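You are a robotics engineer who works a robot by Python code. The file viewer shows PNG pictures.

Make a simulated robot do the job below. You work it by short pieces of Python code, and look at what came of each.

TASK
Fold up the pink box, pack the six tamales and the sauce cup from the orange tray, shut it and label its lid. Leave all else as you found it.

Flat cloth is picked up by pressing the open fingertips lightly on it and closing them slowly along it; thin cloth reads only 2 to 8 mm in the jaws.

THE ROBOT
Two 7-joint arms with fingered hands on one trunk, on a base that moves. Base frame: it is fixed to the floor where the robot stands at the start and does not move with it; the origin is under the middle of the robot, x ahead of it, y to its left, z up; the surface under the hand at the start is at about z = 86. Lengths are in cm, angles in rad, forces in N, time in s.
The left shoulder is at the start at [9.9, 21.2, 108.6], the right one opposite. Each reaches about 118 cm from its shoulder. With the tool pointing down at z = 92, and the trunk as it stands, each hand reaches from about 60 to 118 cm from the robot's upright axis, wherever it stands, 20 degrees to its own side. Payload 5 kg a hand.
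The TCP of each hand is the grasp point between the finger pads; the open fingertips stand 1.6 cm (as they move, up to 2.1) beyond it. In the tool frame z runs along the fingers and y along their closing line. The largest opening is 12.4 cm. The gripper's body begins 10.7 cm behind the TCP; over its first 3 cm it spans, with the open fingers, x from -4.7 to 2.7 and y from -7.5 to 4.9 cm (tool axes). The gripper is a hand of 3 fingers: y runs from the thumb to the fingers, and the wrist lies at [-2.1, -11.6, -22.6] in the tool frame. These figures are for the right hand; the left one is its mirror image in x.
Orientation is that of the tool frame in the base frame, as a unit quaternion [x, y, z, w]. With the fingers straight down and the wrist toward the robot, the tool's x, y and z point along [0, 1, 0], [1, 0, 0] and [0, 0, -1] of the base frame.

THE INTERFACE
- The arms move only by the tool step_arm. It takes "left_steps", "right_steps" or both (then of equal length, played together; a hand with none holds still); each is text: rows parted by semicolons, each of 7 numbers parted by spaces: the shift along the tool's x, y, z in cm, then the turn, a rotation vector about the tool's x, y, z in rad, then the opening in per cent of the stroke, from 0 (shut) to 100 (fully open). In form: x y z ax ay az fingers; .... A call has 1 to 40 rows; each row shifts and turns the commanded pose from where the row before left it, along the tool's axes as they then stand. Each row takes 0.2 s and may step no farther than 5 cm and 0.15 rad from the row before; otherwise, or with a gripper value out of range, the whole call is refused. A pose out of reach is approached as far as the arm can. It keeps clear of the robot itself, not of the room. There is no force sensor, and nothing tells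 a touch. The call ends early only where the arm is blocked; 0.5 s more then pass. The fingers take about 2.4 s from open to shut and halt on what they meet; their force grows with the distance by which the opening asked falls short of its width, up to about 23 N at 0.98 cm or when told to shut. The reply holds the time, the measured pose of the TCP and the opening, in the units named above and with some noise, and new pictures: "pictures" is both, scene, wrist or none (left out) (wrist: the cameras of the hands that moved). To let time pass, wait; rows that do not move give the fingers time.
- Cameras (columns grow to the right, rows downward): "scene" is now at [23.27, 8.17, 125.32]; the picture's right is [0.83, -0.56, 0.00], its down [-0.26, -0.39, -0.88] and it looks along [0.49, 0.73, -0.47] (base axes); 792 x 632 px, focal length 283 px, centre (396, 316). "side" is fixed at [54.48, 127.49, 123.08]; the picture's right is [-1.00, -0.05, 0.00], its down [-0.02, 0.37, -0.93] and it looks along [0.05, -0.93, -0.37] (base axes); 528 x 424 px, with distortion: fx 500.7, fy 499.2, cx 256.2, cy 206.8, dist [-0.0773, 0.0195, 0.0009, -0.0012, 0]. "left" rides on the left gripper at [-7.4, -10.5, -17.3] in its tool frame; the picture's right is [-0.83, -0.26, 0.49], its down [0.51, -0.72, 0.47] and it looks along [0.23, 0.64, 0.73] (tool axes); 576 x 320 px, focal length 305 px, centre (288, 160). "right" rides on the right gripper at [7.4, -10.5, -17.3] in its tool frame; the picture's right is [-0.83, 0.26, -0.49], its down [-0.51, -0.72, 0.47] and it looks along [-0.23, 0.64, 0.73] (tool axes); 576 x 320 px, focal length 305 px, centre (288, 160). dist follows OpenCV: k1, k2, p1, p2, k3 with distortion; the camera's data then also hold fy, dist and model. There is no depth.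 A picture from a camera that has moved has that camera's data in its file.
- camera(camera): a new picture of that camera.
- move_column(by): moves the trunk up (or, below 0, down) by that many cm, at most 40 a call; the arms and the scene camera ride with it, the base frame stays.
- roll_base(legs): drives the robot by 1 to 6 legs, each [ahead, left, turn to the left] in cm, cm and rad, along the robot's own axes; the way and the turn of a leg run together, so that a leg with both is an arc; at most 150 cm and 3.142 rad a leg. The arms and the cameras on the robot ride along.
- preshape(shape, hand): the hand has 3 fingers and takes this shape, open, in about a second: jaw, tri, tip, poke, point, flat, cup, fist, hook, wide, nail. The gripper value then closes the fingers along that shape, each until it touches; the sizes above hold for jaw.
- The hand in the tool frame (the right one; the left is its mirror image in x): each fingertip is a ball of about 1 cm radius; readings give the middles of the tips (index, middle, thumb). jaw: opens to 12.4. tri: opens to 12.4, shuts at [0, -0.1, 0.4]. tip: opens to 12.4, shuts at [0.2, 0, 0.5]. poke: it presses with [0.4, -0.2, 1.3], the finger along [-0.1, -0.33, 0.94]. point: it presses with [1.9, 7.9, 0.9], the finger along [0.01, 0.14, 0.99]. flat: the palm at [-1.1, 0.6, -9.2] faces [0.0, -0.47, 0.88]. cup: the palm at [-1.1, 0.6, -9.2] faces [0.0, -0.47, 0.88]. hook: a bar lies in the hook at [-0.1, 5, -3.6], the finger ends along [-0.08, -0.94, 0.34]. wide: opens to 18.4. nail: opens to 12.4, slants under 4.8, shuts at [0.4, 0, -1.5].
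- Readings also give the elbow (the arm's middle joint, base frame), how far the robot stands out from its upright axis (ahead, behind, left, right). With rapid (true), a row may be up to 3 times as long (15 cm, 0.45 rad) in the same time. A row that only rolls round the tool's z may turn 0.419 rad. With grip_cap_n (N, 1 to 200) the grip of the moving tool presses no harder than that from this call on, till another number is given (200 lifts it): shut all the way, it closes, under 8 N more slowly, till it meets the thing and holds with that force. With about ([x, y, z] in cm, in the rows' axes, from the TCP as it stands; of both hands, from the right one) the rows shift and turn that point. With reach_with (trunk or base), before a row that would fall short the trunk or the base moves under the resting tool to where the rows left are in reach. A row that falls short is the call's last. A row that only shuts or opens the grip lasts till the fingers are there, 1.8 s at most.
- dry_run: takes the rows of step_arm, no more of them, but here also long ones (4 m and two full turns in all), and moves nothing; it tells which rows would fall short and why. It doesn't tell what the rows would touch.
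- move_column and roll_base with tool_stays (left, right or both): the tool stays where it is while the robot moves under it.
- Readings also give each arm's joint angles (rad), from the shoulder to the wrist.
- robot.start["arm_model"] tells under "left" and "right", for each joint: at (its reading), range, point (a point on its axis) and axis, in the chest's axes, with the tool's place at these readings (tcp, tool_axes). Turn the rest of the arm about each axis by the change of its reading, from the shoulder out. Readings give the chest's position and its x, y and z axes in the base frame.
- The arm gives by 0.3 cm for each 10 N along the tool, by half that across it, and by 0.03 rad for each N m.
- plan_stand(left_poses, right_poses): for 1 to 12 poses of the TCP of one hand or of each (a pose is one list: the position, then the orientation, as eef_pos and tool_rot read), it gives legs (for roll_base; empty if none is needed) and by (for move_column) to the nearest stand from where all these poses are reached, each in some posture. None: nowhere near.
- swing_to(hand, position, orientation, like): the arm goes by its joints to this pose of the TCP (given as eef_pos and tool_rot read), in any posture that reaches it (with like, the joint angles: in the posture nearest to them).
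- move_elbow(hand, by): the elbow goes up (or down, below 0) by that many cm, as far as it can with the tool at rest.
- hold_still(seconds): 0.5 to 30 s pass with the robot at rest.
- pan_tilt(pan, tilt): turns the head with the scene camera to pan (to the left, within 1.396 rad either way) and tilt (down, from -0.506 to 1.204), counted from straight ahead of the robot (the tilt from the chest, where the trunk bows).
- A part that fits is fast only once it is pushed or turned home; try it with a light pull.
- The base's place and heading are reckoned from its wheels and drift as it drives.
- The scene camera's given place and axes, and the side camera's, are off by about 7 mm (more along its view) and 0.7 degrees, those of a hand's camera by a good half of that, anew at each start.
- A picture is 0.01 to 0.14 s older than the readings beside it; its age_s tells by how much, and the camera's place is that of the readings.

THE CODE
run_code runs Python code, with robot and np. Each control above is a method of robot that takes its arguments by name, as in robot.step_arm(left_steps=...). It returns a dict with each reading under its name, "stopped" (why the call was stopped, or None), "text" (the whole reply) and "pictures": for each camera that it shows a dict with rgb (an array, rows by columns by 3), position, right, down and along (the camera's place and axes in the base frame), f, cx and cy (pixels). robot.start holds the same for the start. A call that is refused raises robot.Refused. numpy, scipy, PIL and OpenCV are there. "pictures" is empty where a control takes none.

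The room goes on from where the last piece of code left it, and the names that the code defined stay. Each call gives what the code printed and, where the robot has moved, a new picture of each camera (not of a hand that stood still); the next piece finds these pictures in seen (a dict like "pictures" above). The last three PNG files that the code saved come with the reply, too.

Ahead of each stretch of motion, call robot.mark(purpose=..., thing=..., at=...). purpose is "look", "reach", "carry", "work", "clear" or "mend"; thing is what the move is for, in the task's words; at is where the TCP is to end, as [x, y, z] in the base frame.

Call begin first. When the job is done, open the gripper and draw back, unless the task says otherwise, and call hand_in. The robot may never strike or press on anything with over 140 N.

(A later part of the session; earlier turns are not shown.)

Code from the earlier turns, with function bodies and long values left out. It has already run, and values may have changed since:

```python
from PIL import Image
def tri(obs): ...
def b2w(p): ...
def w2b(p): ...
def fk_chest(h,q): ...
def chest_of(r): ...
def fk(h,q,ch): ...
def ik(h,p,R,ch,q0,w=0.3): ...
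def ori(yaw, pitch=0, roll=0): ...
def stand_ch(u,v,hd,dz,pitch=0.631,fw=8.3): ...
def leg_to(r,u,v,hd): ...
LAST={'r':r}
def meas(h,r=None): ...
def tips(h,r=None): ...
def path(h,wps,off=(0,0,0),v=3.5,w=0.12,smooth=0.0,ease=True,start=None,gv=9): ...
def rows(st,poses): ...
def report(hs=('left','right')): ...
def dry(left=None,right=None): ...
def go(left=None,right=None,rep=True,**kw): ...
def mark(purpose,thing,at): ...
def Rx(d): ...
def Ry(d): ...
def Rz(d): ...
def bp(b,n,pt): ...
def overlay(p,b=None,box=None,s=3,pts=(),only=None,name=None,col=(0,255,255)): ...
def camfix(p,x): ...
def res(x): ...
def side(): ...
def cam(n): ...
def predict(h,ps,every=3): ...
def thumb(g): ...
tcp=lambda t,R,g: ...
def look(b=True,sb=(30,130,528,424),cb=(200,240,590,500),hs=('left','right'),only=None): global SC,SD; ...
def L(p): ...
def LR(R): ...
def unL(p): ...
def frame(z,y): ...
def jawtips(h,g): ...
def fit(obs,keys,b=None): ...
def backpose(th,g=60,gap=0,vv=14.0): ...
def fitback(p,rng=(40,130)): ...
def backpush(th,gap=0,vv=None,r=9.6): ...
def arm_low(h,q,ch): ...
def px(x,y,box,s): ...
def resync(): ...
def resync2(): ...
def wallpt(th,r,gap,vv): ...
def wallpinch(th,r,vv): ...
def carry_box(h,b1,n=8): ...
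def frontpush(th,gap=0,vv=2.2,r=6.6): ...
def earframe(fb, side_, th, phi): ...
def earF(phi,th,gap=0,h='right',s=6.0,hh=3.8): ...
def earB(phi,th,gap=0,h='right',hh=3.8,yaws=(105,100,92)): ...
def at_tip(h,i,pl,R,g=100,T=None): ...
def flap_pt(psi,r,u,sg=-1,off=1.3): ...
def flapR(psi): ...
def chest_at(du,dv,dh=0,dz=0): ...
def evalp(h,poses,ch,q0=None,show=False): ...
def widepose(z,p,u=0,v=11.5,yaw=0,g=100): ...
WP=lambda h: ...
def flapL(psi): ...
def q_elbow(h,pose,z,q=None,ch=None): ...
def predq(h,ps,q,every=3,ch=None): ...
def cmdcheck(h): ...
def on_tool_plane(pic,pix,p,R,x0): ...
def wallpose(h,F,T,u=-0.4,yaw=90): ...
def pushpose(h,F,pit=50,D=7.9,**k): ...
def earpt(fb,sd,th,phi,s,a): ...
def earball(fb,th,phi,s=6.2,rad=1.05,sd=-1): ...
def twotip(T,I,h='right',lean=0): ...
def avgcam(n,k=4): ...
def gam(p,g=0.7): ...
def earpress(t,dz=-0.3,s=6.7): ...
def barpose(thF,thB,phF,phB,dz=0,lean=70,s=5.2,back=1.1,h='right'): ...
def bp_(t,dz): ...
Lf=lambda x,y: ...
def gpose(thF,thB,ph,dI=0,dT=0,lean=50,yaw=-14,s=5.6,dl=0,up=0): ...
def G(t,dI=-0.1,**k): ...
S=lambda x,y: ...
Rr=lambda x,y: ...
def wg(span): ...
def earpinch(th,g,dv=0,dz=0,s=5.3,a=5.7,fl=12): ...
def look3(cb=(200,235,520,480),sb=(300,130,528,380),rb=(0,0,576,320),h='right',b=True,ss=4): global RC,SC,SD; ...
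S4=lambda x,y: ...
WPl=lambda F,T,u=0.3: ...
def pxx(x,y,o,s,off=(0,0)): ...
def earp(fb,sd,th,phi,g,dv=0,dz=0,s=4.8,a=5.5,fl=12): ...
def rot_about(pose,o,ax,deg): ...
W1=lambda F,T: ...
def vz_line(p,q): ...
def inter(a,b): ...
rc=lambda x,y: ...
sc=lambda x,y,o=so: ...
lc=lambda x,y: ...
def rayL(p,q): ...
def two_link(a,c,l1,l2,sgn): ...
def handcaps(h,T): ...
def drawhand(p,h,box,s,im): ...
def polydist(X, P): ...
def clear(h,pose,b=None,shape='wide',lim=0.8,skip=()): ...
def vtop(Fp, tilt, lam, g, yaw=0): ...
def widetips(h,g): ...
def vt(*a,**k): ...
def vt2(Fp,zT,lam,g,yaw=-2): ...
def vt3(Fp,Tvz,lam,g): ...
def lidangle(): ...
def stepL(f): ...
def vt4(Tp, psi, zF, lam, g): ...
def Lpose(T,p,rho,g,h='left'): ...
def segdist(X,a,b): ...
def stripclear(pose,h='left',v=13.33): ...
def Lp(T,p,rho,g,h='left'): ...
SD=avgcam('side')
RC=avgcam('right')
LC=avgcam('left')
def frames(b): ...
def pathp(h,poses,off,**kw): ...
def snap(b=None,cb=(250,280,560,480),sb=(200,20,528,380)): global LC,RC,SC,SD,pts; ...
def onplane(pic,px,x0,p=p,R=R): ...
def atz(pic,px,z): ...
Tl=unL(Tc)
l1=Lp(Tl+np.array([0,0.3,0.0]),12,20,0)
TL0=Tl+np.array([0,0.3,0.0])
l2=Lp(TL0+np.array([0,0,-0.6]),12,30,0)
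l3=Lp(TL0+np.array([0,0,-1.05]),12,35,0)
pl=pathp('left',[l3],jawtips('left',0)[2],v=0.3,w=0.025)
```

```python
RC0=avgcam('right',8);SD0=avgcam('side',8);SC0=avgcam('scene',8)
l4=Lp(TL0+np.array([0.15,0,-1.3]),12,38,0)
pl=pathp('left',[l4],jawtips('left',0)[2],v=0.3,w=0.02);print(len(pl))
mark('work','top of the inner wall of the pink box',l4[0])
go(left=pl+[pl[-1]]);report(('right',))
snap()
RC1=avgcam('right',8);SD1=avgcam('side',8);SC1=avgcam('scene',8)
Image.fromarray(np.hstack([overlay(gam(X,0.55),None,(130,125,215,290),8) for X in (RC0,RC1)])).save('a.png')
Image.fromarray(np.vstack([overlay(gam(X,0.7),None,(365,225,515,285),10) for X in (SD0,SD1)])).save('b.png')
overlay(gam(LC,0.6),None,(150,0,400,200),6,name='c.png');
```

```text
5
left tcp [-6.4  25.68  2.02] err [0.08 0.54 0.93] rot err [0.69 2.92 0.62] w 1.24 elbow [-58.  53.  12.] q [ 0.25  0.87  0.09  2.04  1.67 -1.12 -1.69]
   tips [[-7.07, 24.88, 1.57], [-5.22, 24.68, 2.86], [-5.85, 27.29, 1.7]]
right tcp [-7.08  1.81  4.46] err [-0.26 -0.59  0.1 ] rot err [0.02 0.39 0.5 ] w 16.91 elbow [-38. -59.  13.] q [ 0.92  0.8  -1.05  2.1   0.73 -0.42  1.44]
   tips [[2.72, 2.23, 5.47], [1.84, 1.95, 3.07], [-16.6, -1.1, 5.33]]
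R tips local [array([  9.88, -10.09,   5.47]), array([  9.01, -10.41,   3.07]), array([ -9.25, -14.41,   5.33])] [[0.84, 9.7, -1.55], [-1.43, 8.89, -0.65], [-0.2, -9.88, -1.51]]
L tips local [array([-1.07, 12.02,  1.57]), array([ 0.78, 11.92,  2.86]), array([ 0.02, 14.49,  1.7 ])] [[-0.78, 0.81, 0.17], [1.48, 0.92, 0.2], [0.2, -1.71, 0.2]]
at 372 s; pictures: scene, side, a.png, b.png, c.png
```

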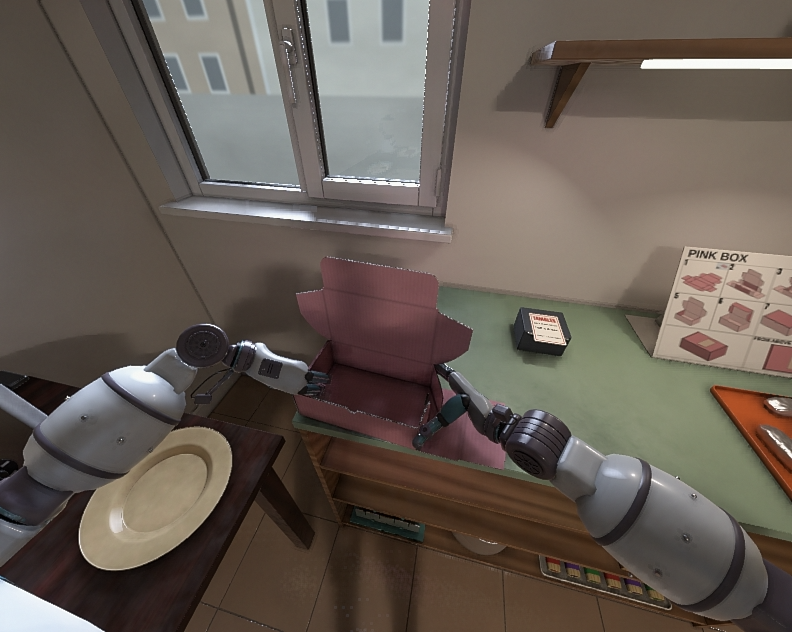

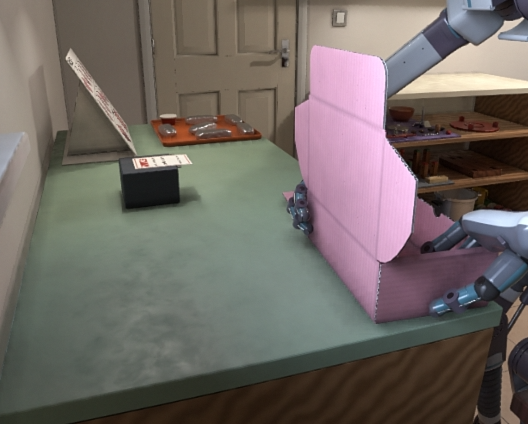

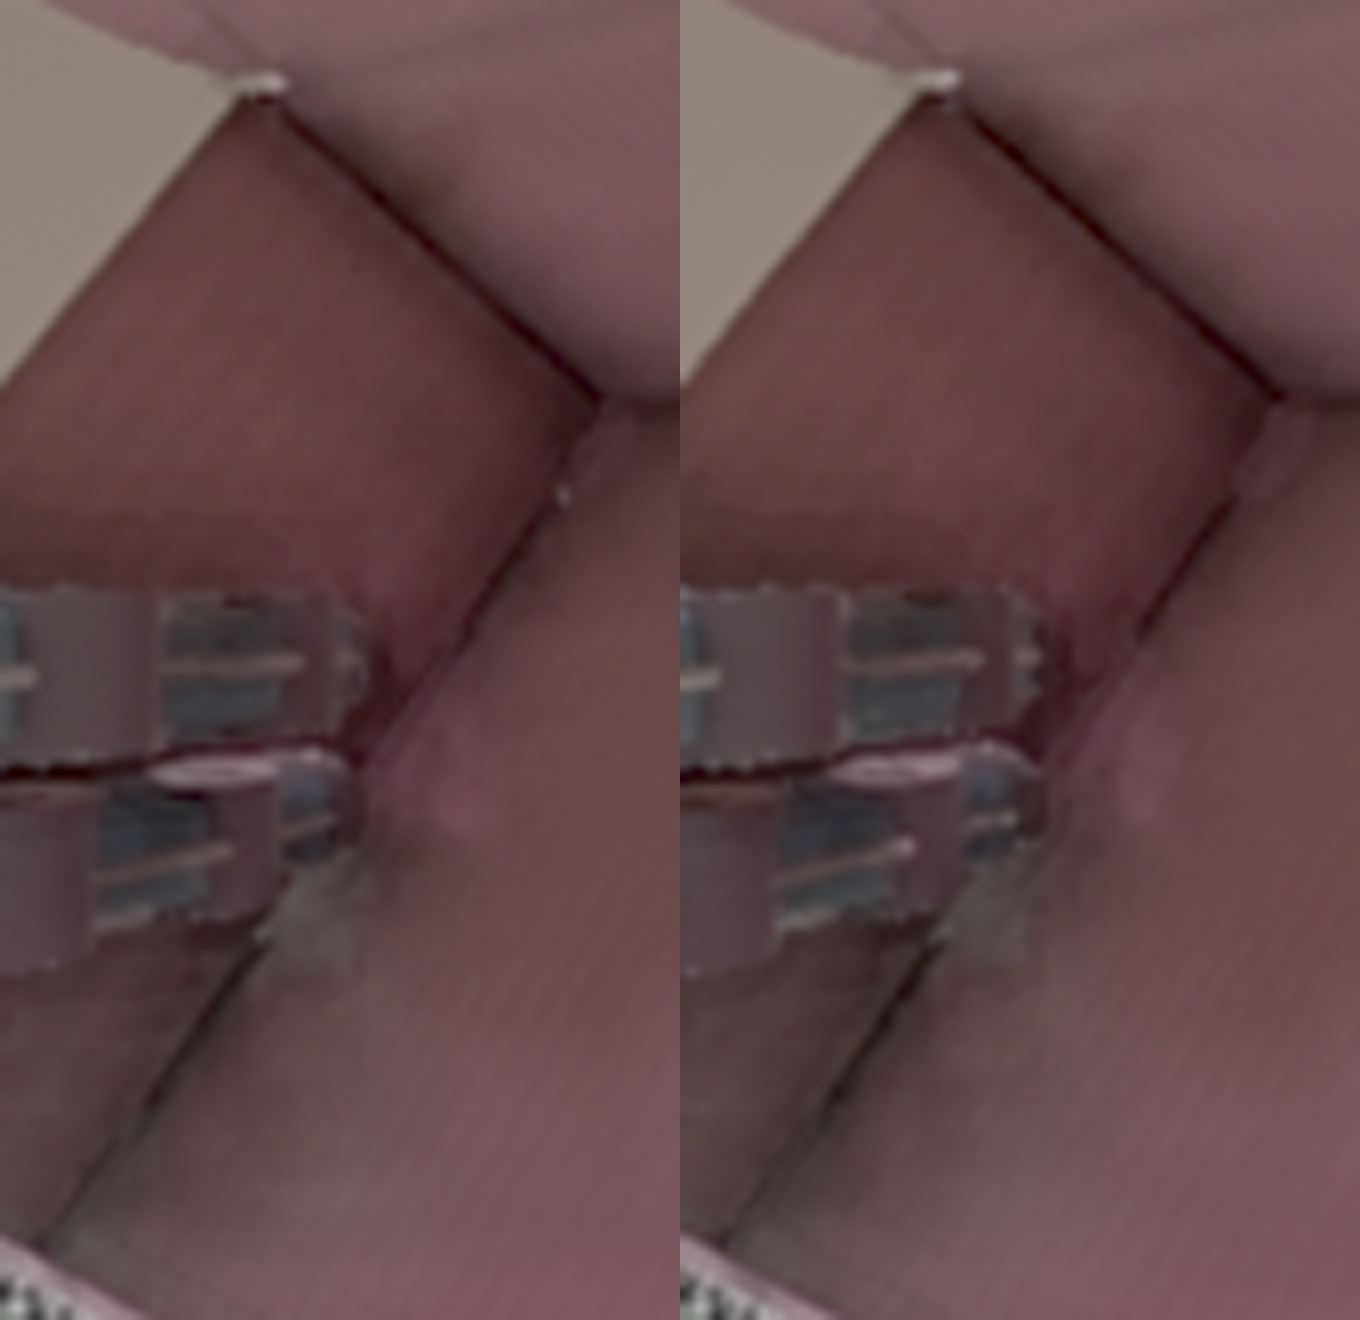

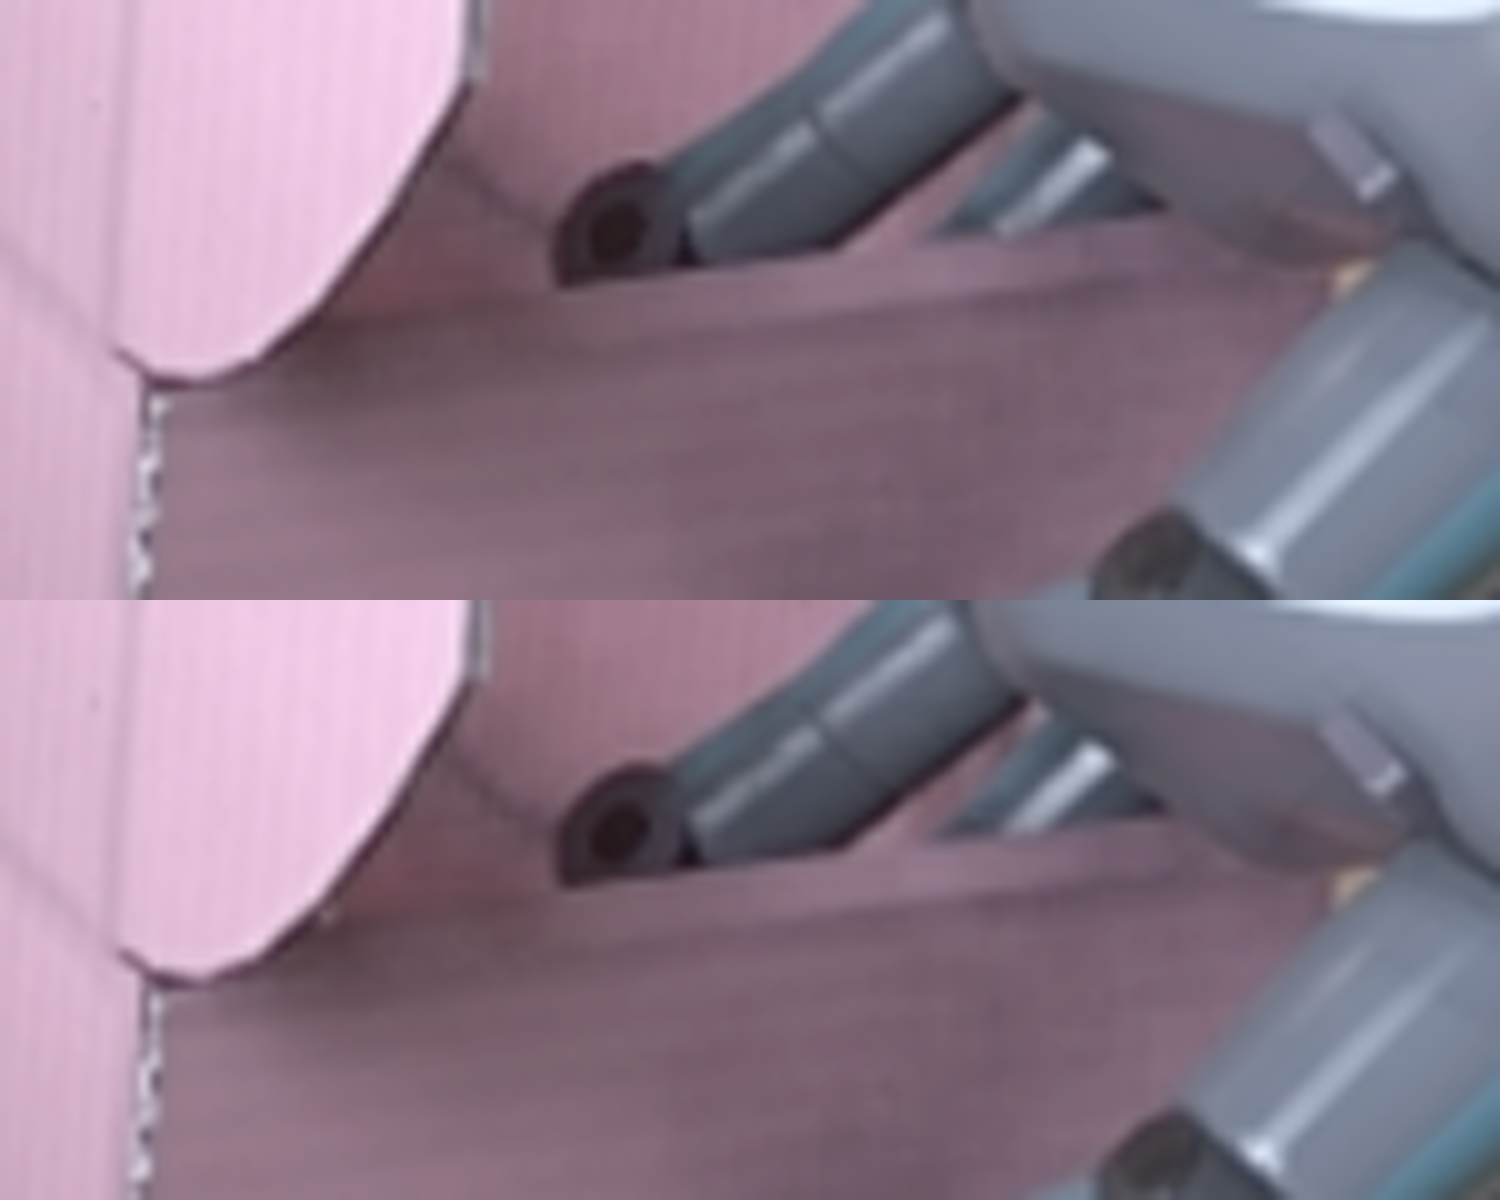

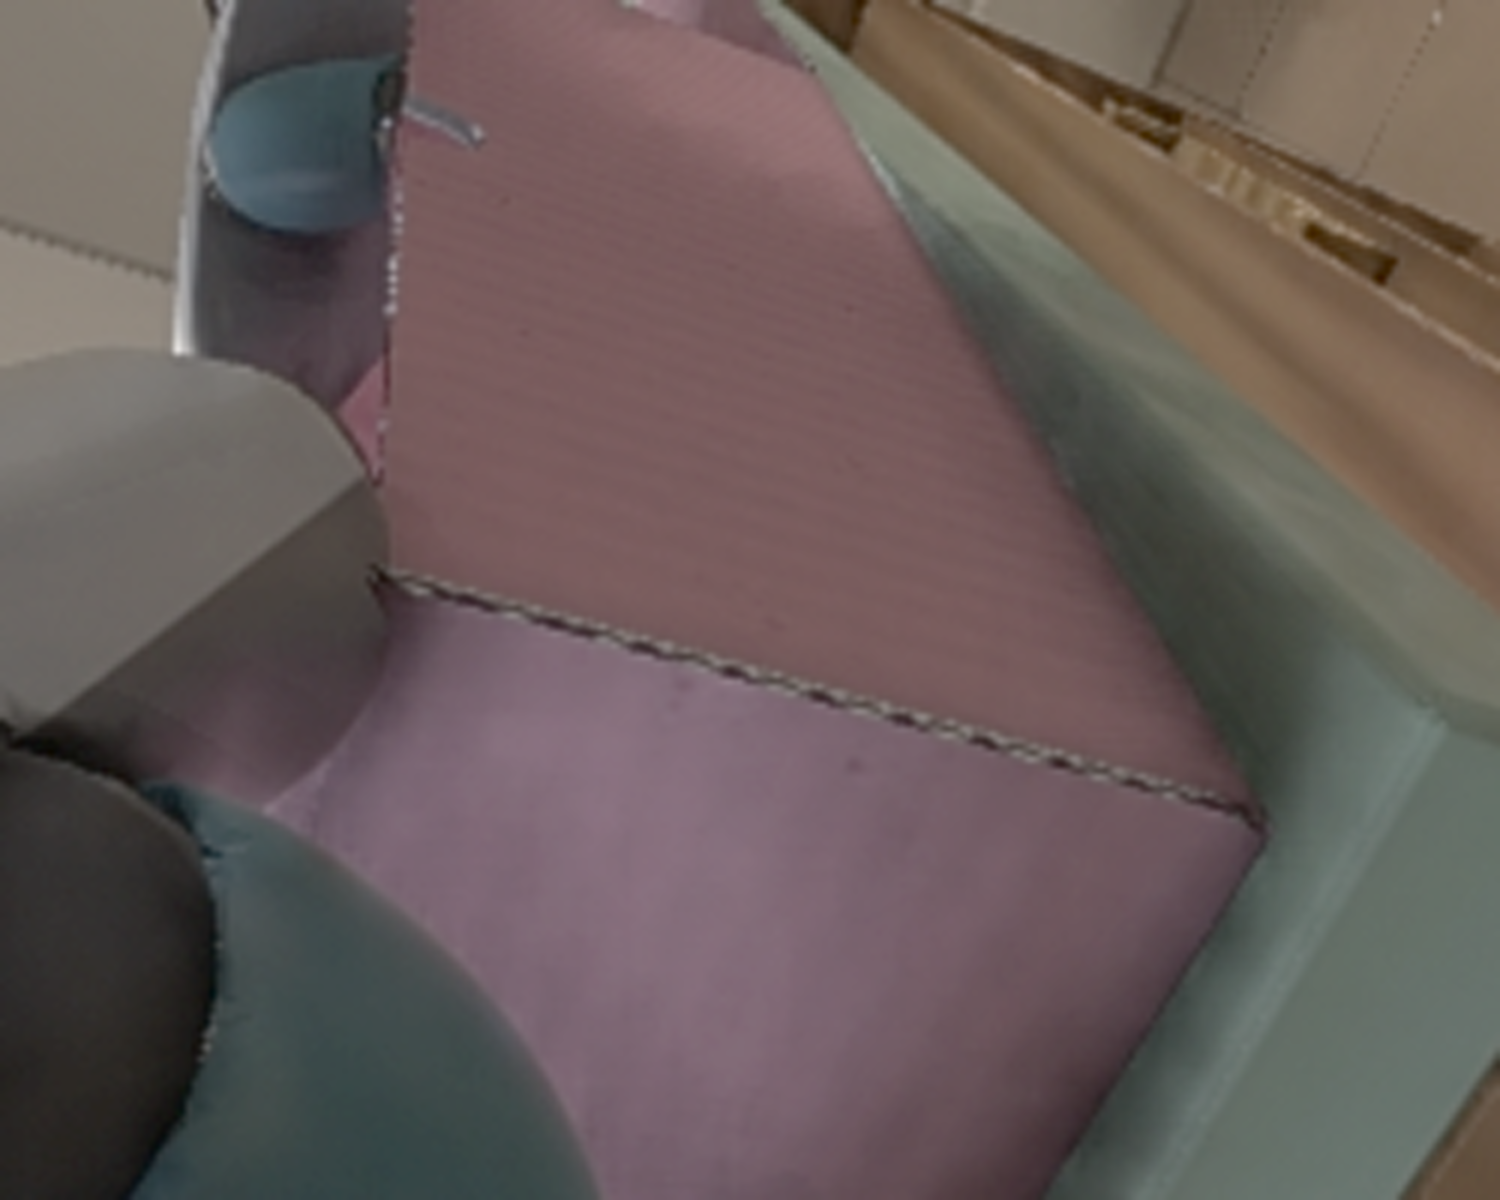

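```python
l5=Lp(TL0+np.array([0,0,-0.1]),12,30,0)
l6=Lp(Tl+np.array([0,0.1,-0.05]),12,28,20)
pl=pathp('left',[l5],jawtips('left',0)[2],v=0.5,w=0.05)
pl+=pathp('left',[l6],(0,0,0),v=0.5,w=0.05,gv=5,start=pl[-1],ease=False)
mark('work','inner wall of the pink box',l6[0])
go(left=pl+[pl[-1]]*2);report(('right',))
snap()
overlay(gam(RC,0.55),None,(30,110,230,310),6,name='a.png');overlay(gam(SD,0.8),None,(340,190,528,340),7,name='b.png');overlay(gam(LC,0.6),None,(150,0,400,200),6,name='c.png');
```

```text
left tcp [-6.62 24.01  2.68] err [0.11 0.26 0.06] rot err [ 0.28 -0.13  0.23] w 2.91 elbow [-55.  53.  13.] q [ 0.34  0.91  0.01  2.04  1.67 -1.18 -1.54]
   tips [[-7.39, 21.5, 2.41], [-5.34, 21.78, 3.35], [-5.74, 27.24, 1.79]]
right tcp [-6.81  1.82  4.33] err [ 0.01 -0.58 -0.03] rot err [0.1  0.04 0.58] w 16.97 elbow [-38. -59.  13.] q [ 0.92  0.8  -1.06  2.1   0.73 -0.42  1.44]
   tips [[2.97, 2.28, 5.46], [2.07, 2.01, 2.79], [-16.36, -1.21, 5.34]]
R tips local [array([ 10.12, -10.03,   5.46]), array([  9.23, -10.35,   2.79]), array([ -9.  , -14.51,   5.34])] [[0.91, 9.69, -1.55], [-1.6, 8.85, -0.53], [-0.06, -9.93, -1.69]]
L tips local [array([-1.21,  8.63,  2.41]), array([0.81, 9.02, 3.35]), array([ 0.13, 14.45,  1.79])] [[-0.69, 2.51, 0.45], [1.54, 2.1, 0.5], [0.21, -3.43, 0.44]]
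at 375 s; pictures: scene, left, side, a.png, b.png, c.png
```

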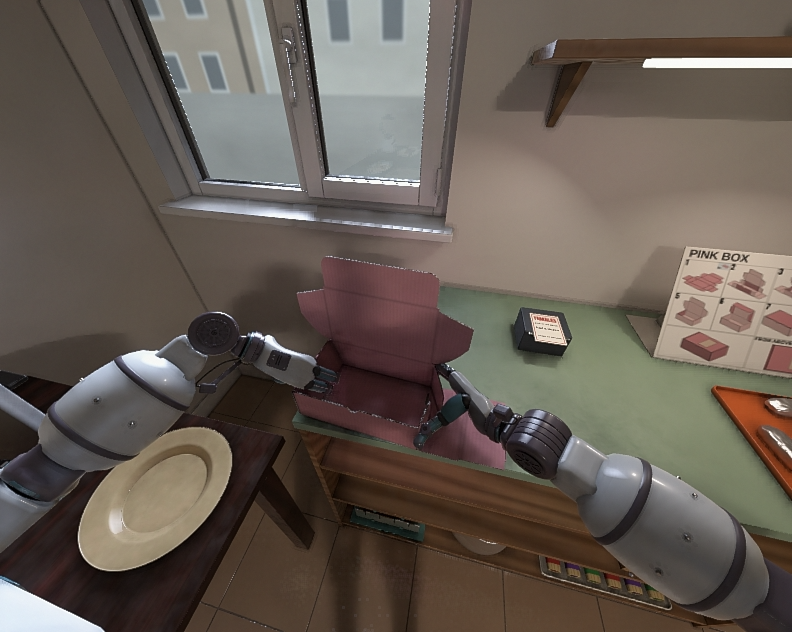

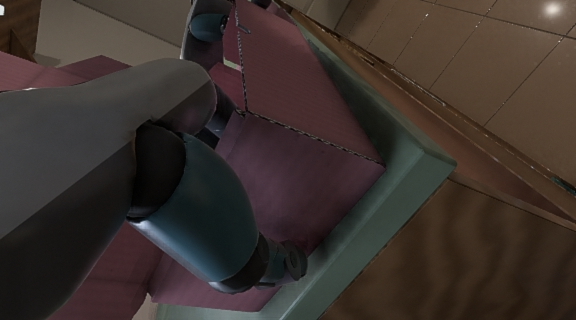

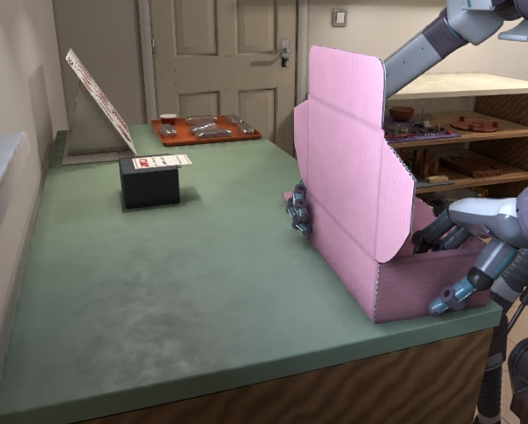

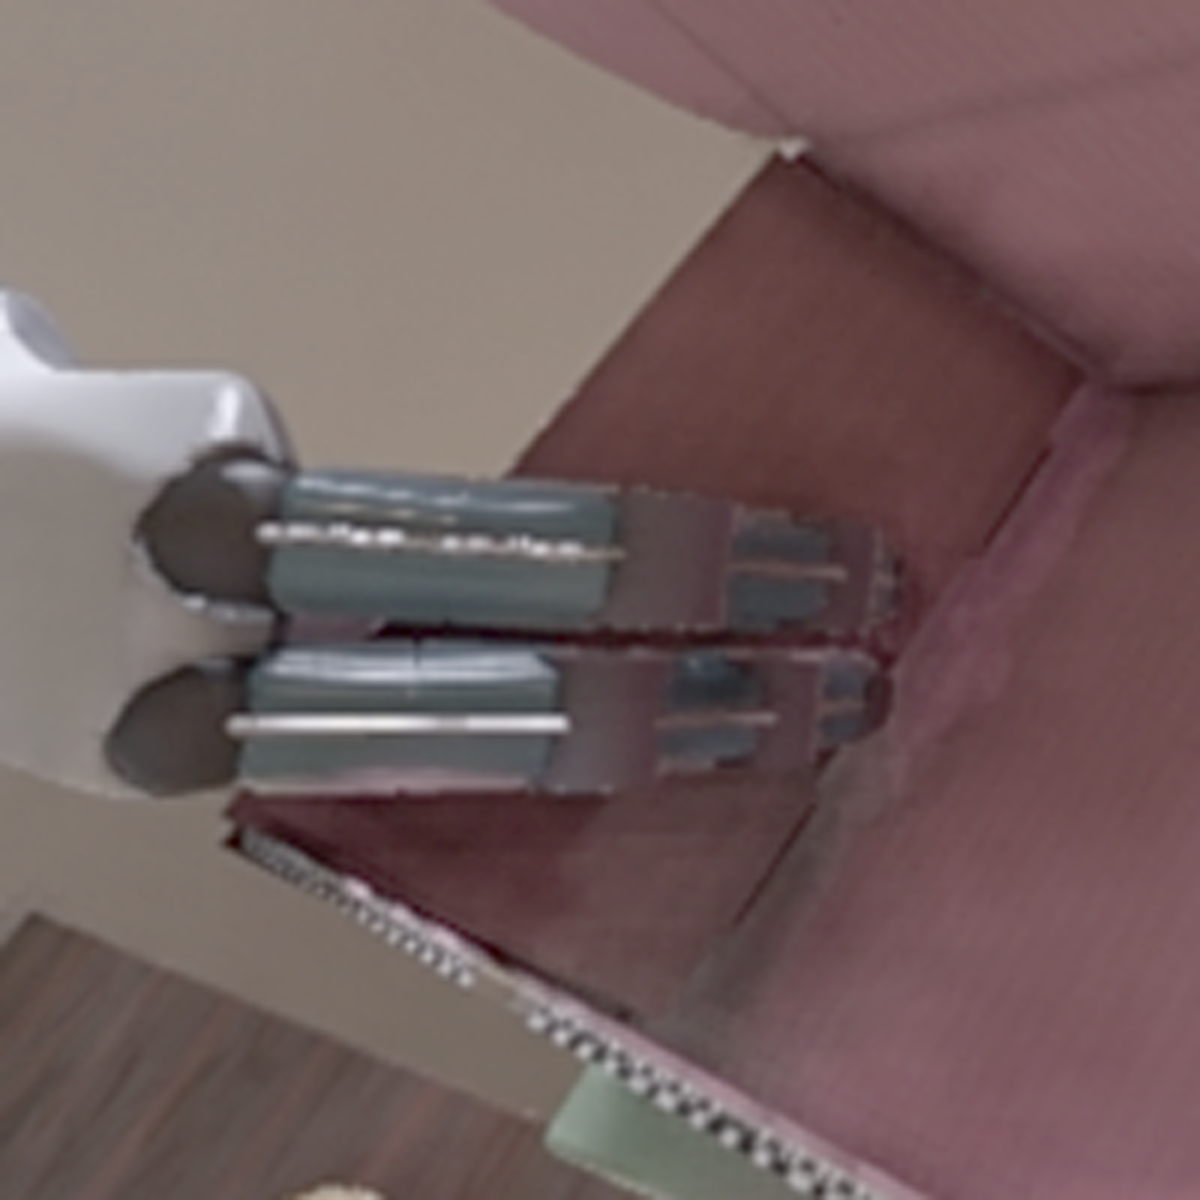

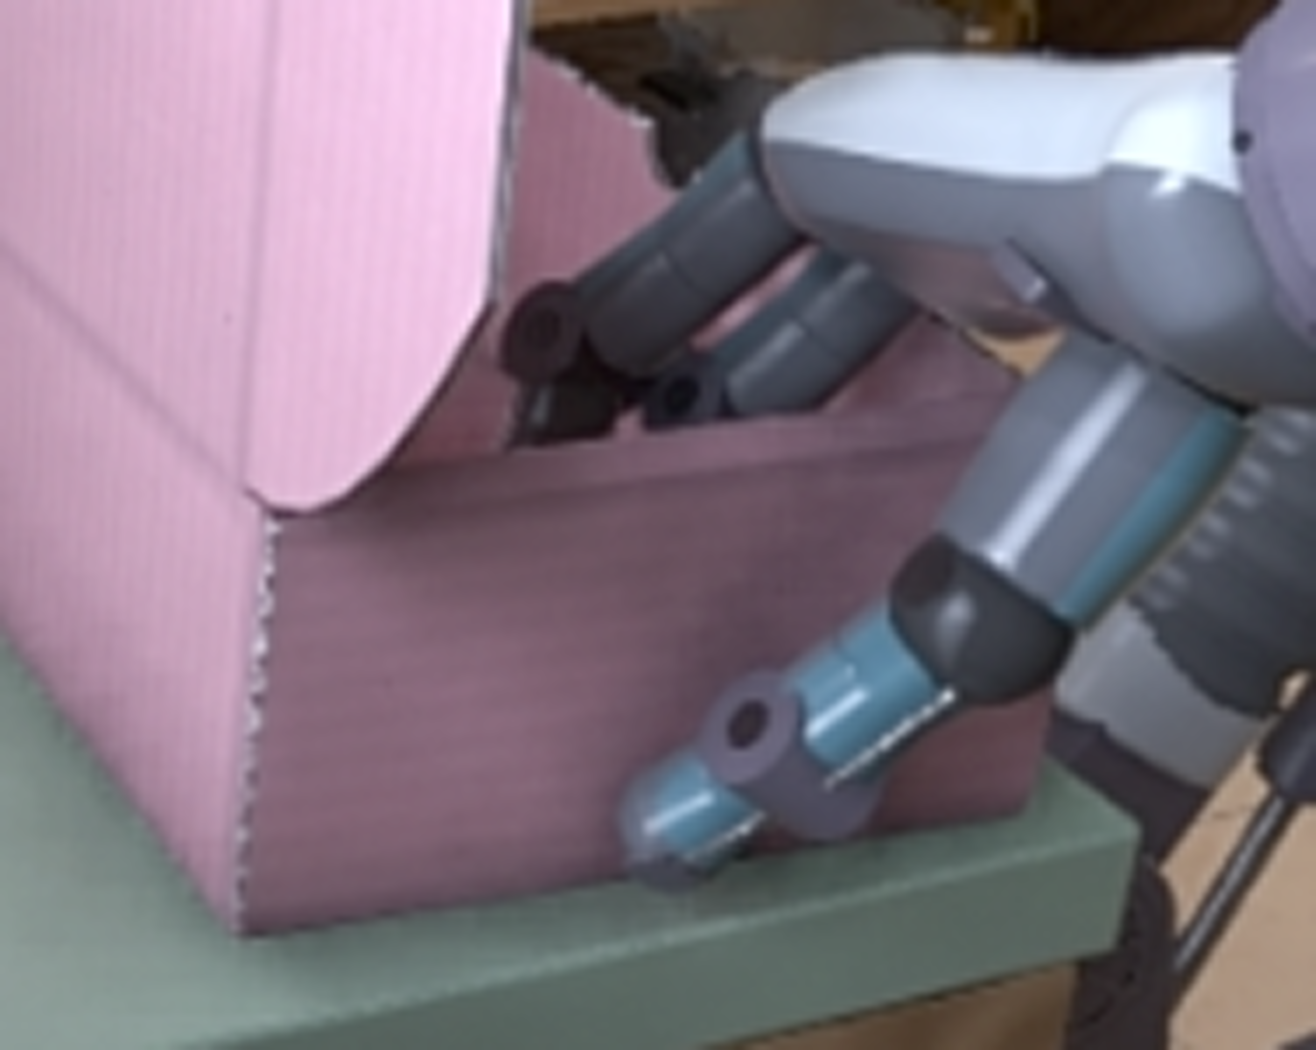

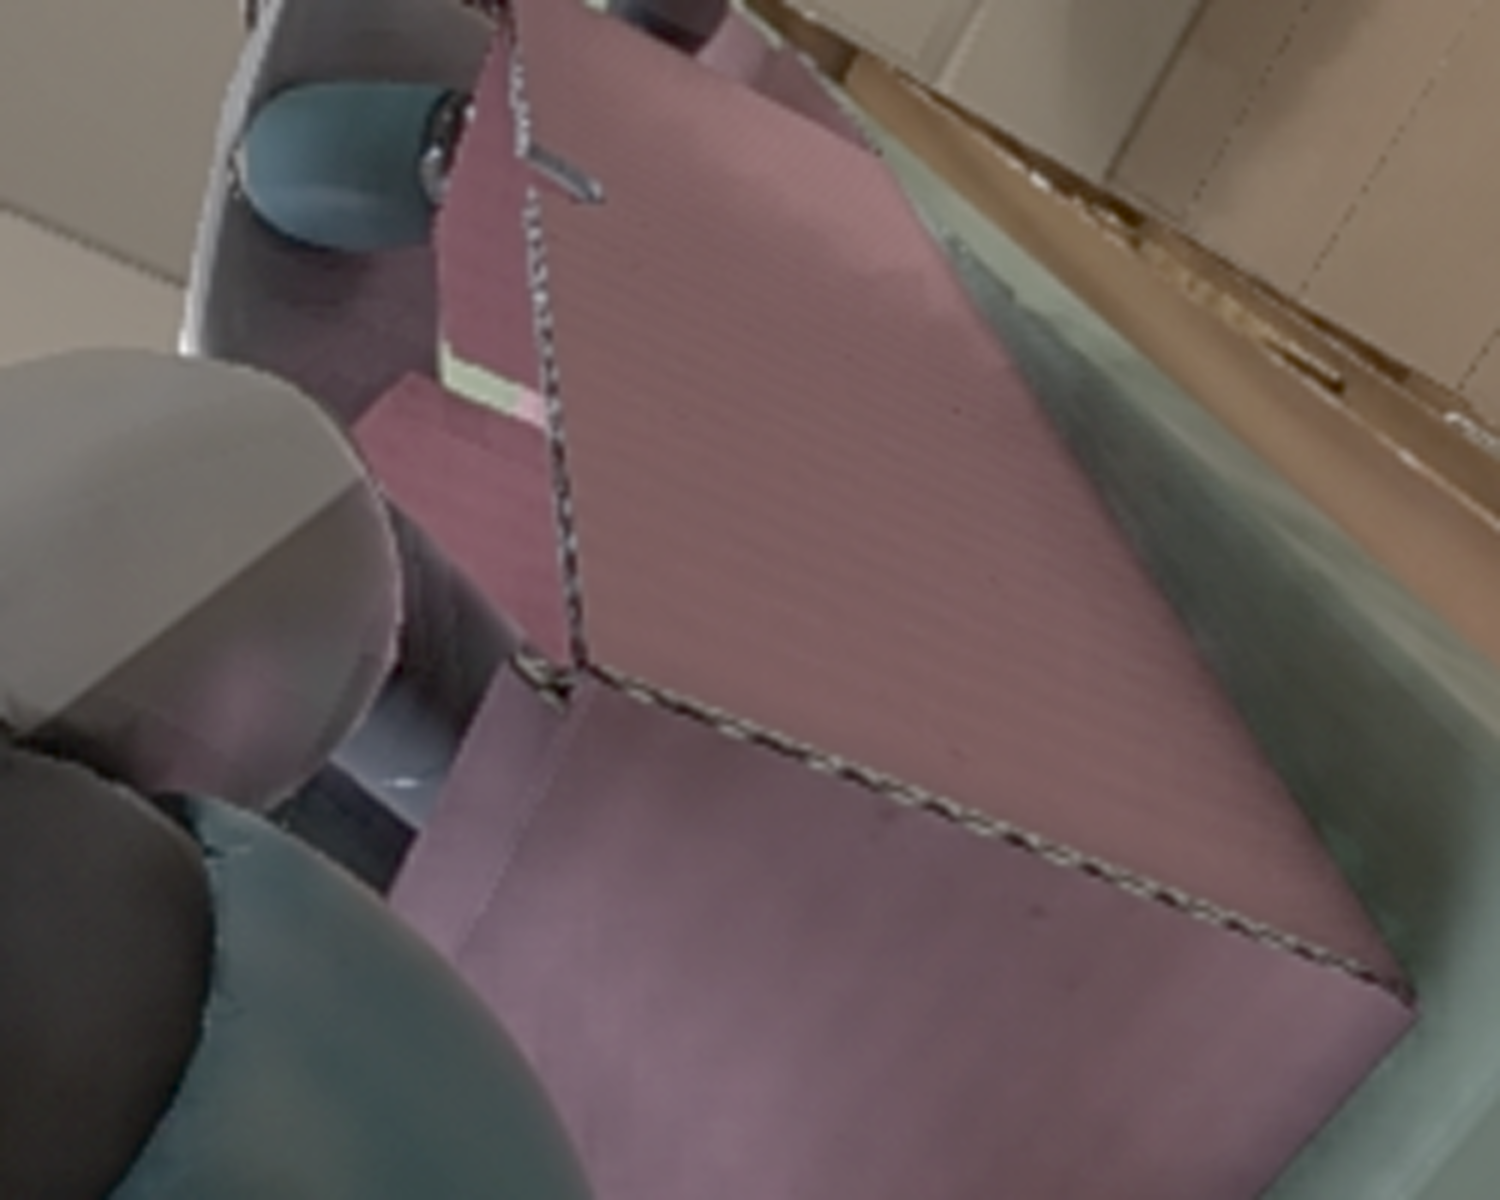

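```python
LC=avgcam('left',10);SC=avgcam('scene',10);SD=avgcam('side',10)
overlay(gam(LC,0.55),None,(205,85,285,165),16,name='a.png')
overlay(gam(SC,0.6),None,(410,345,500,445),13,name='b.png')
overlay(gam(SD,0.6),None,(420,190,528,290),12,name='c.png')
print(w2b(LC['position']),unL(w2b(LC['position'])),unL(w2b(SD['position'])))
```

```text
[-19.43  38.51  12.37] [-14.12  25.    12.37] [34.06 61.45 36.68]
at 375 s; pictures: a.png, b.png, c.png
```

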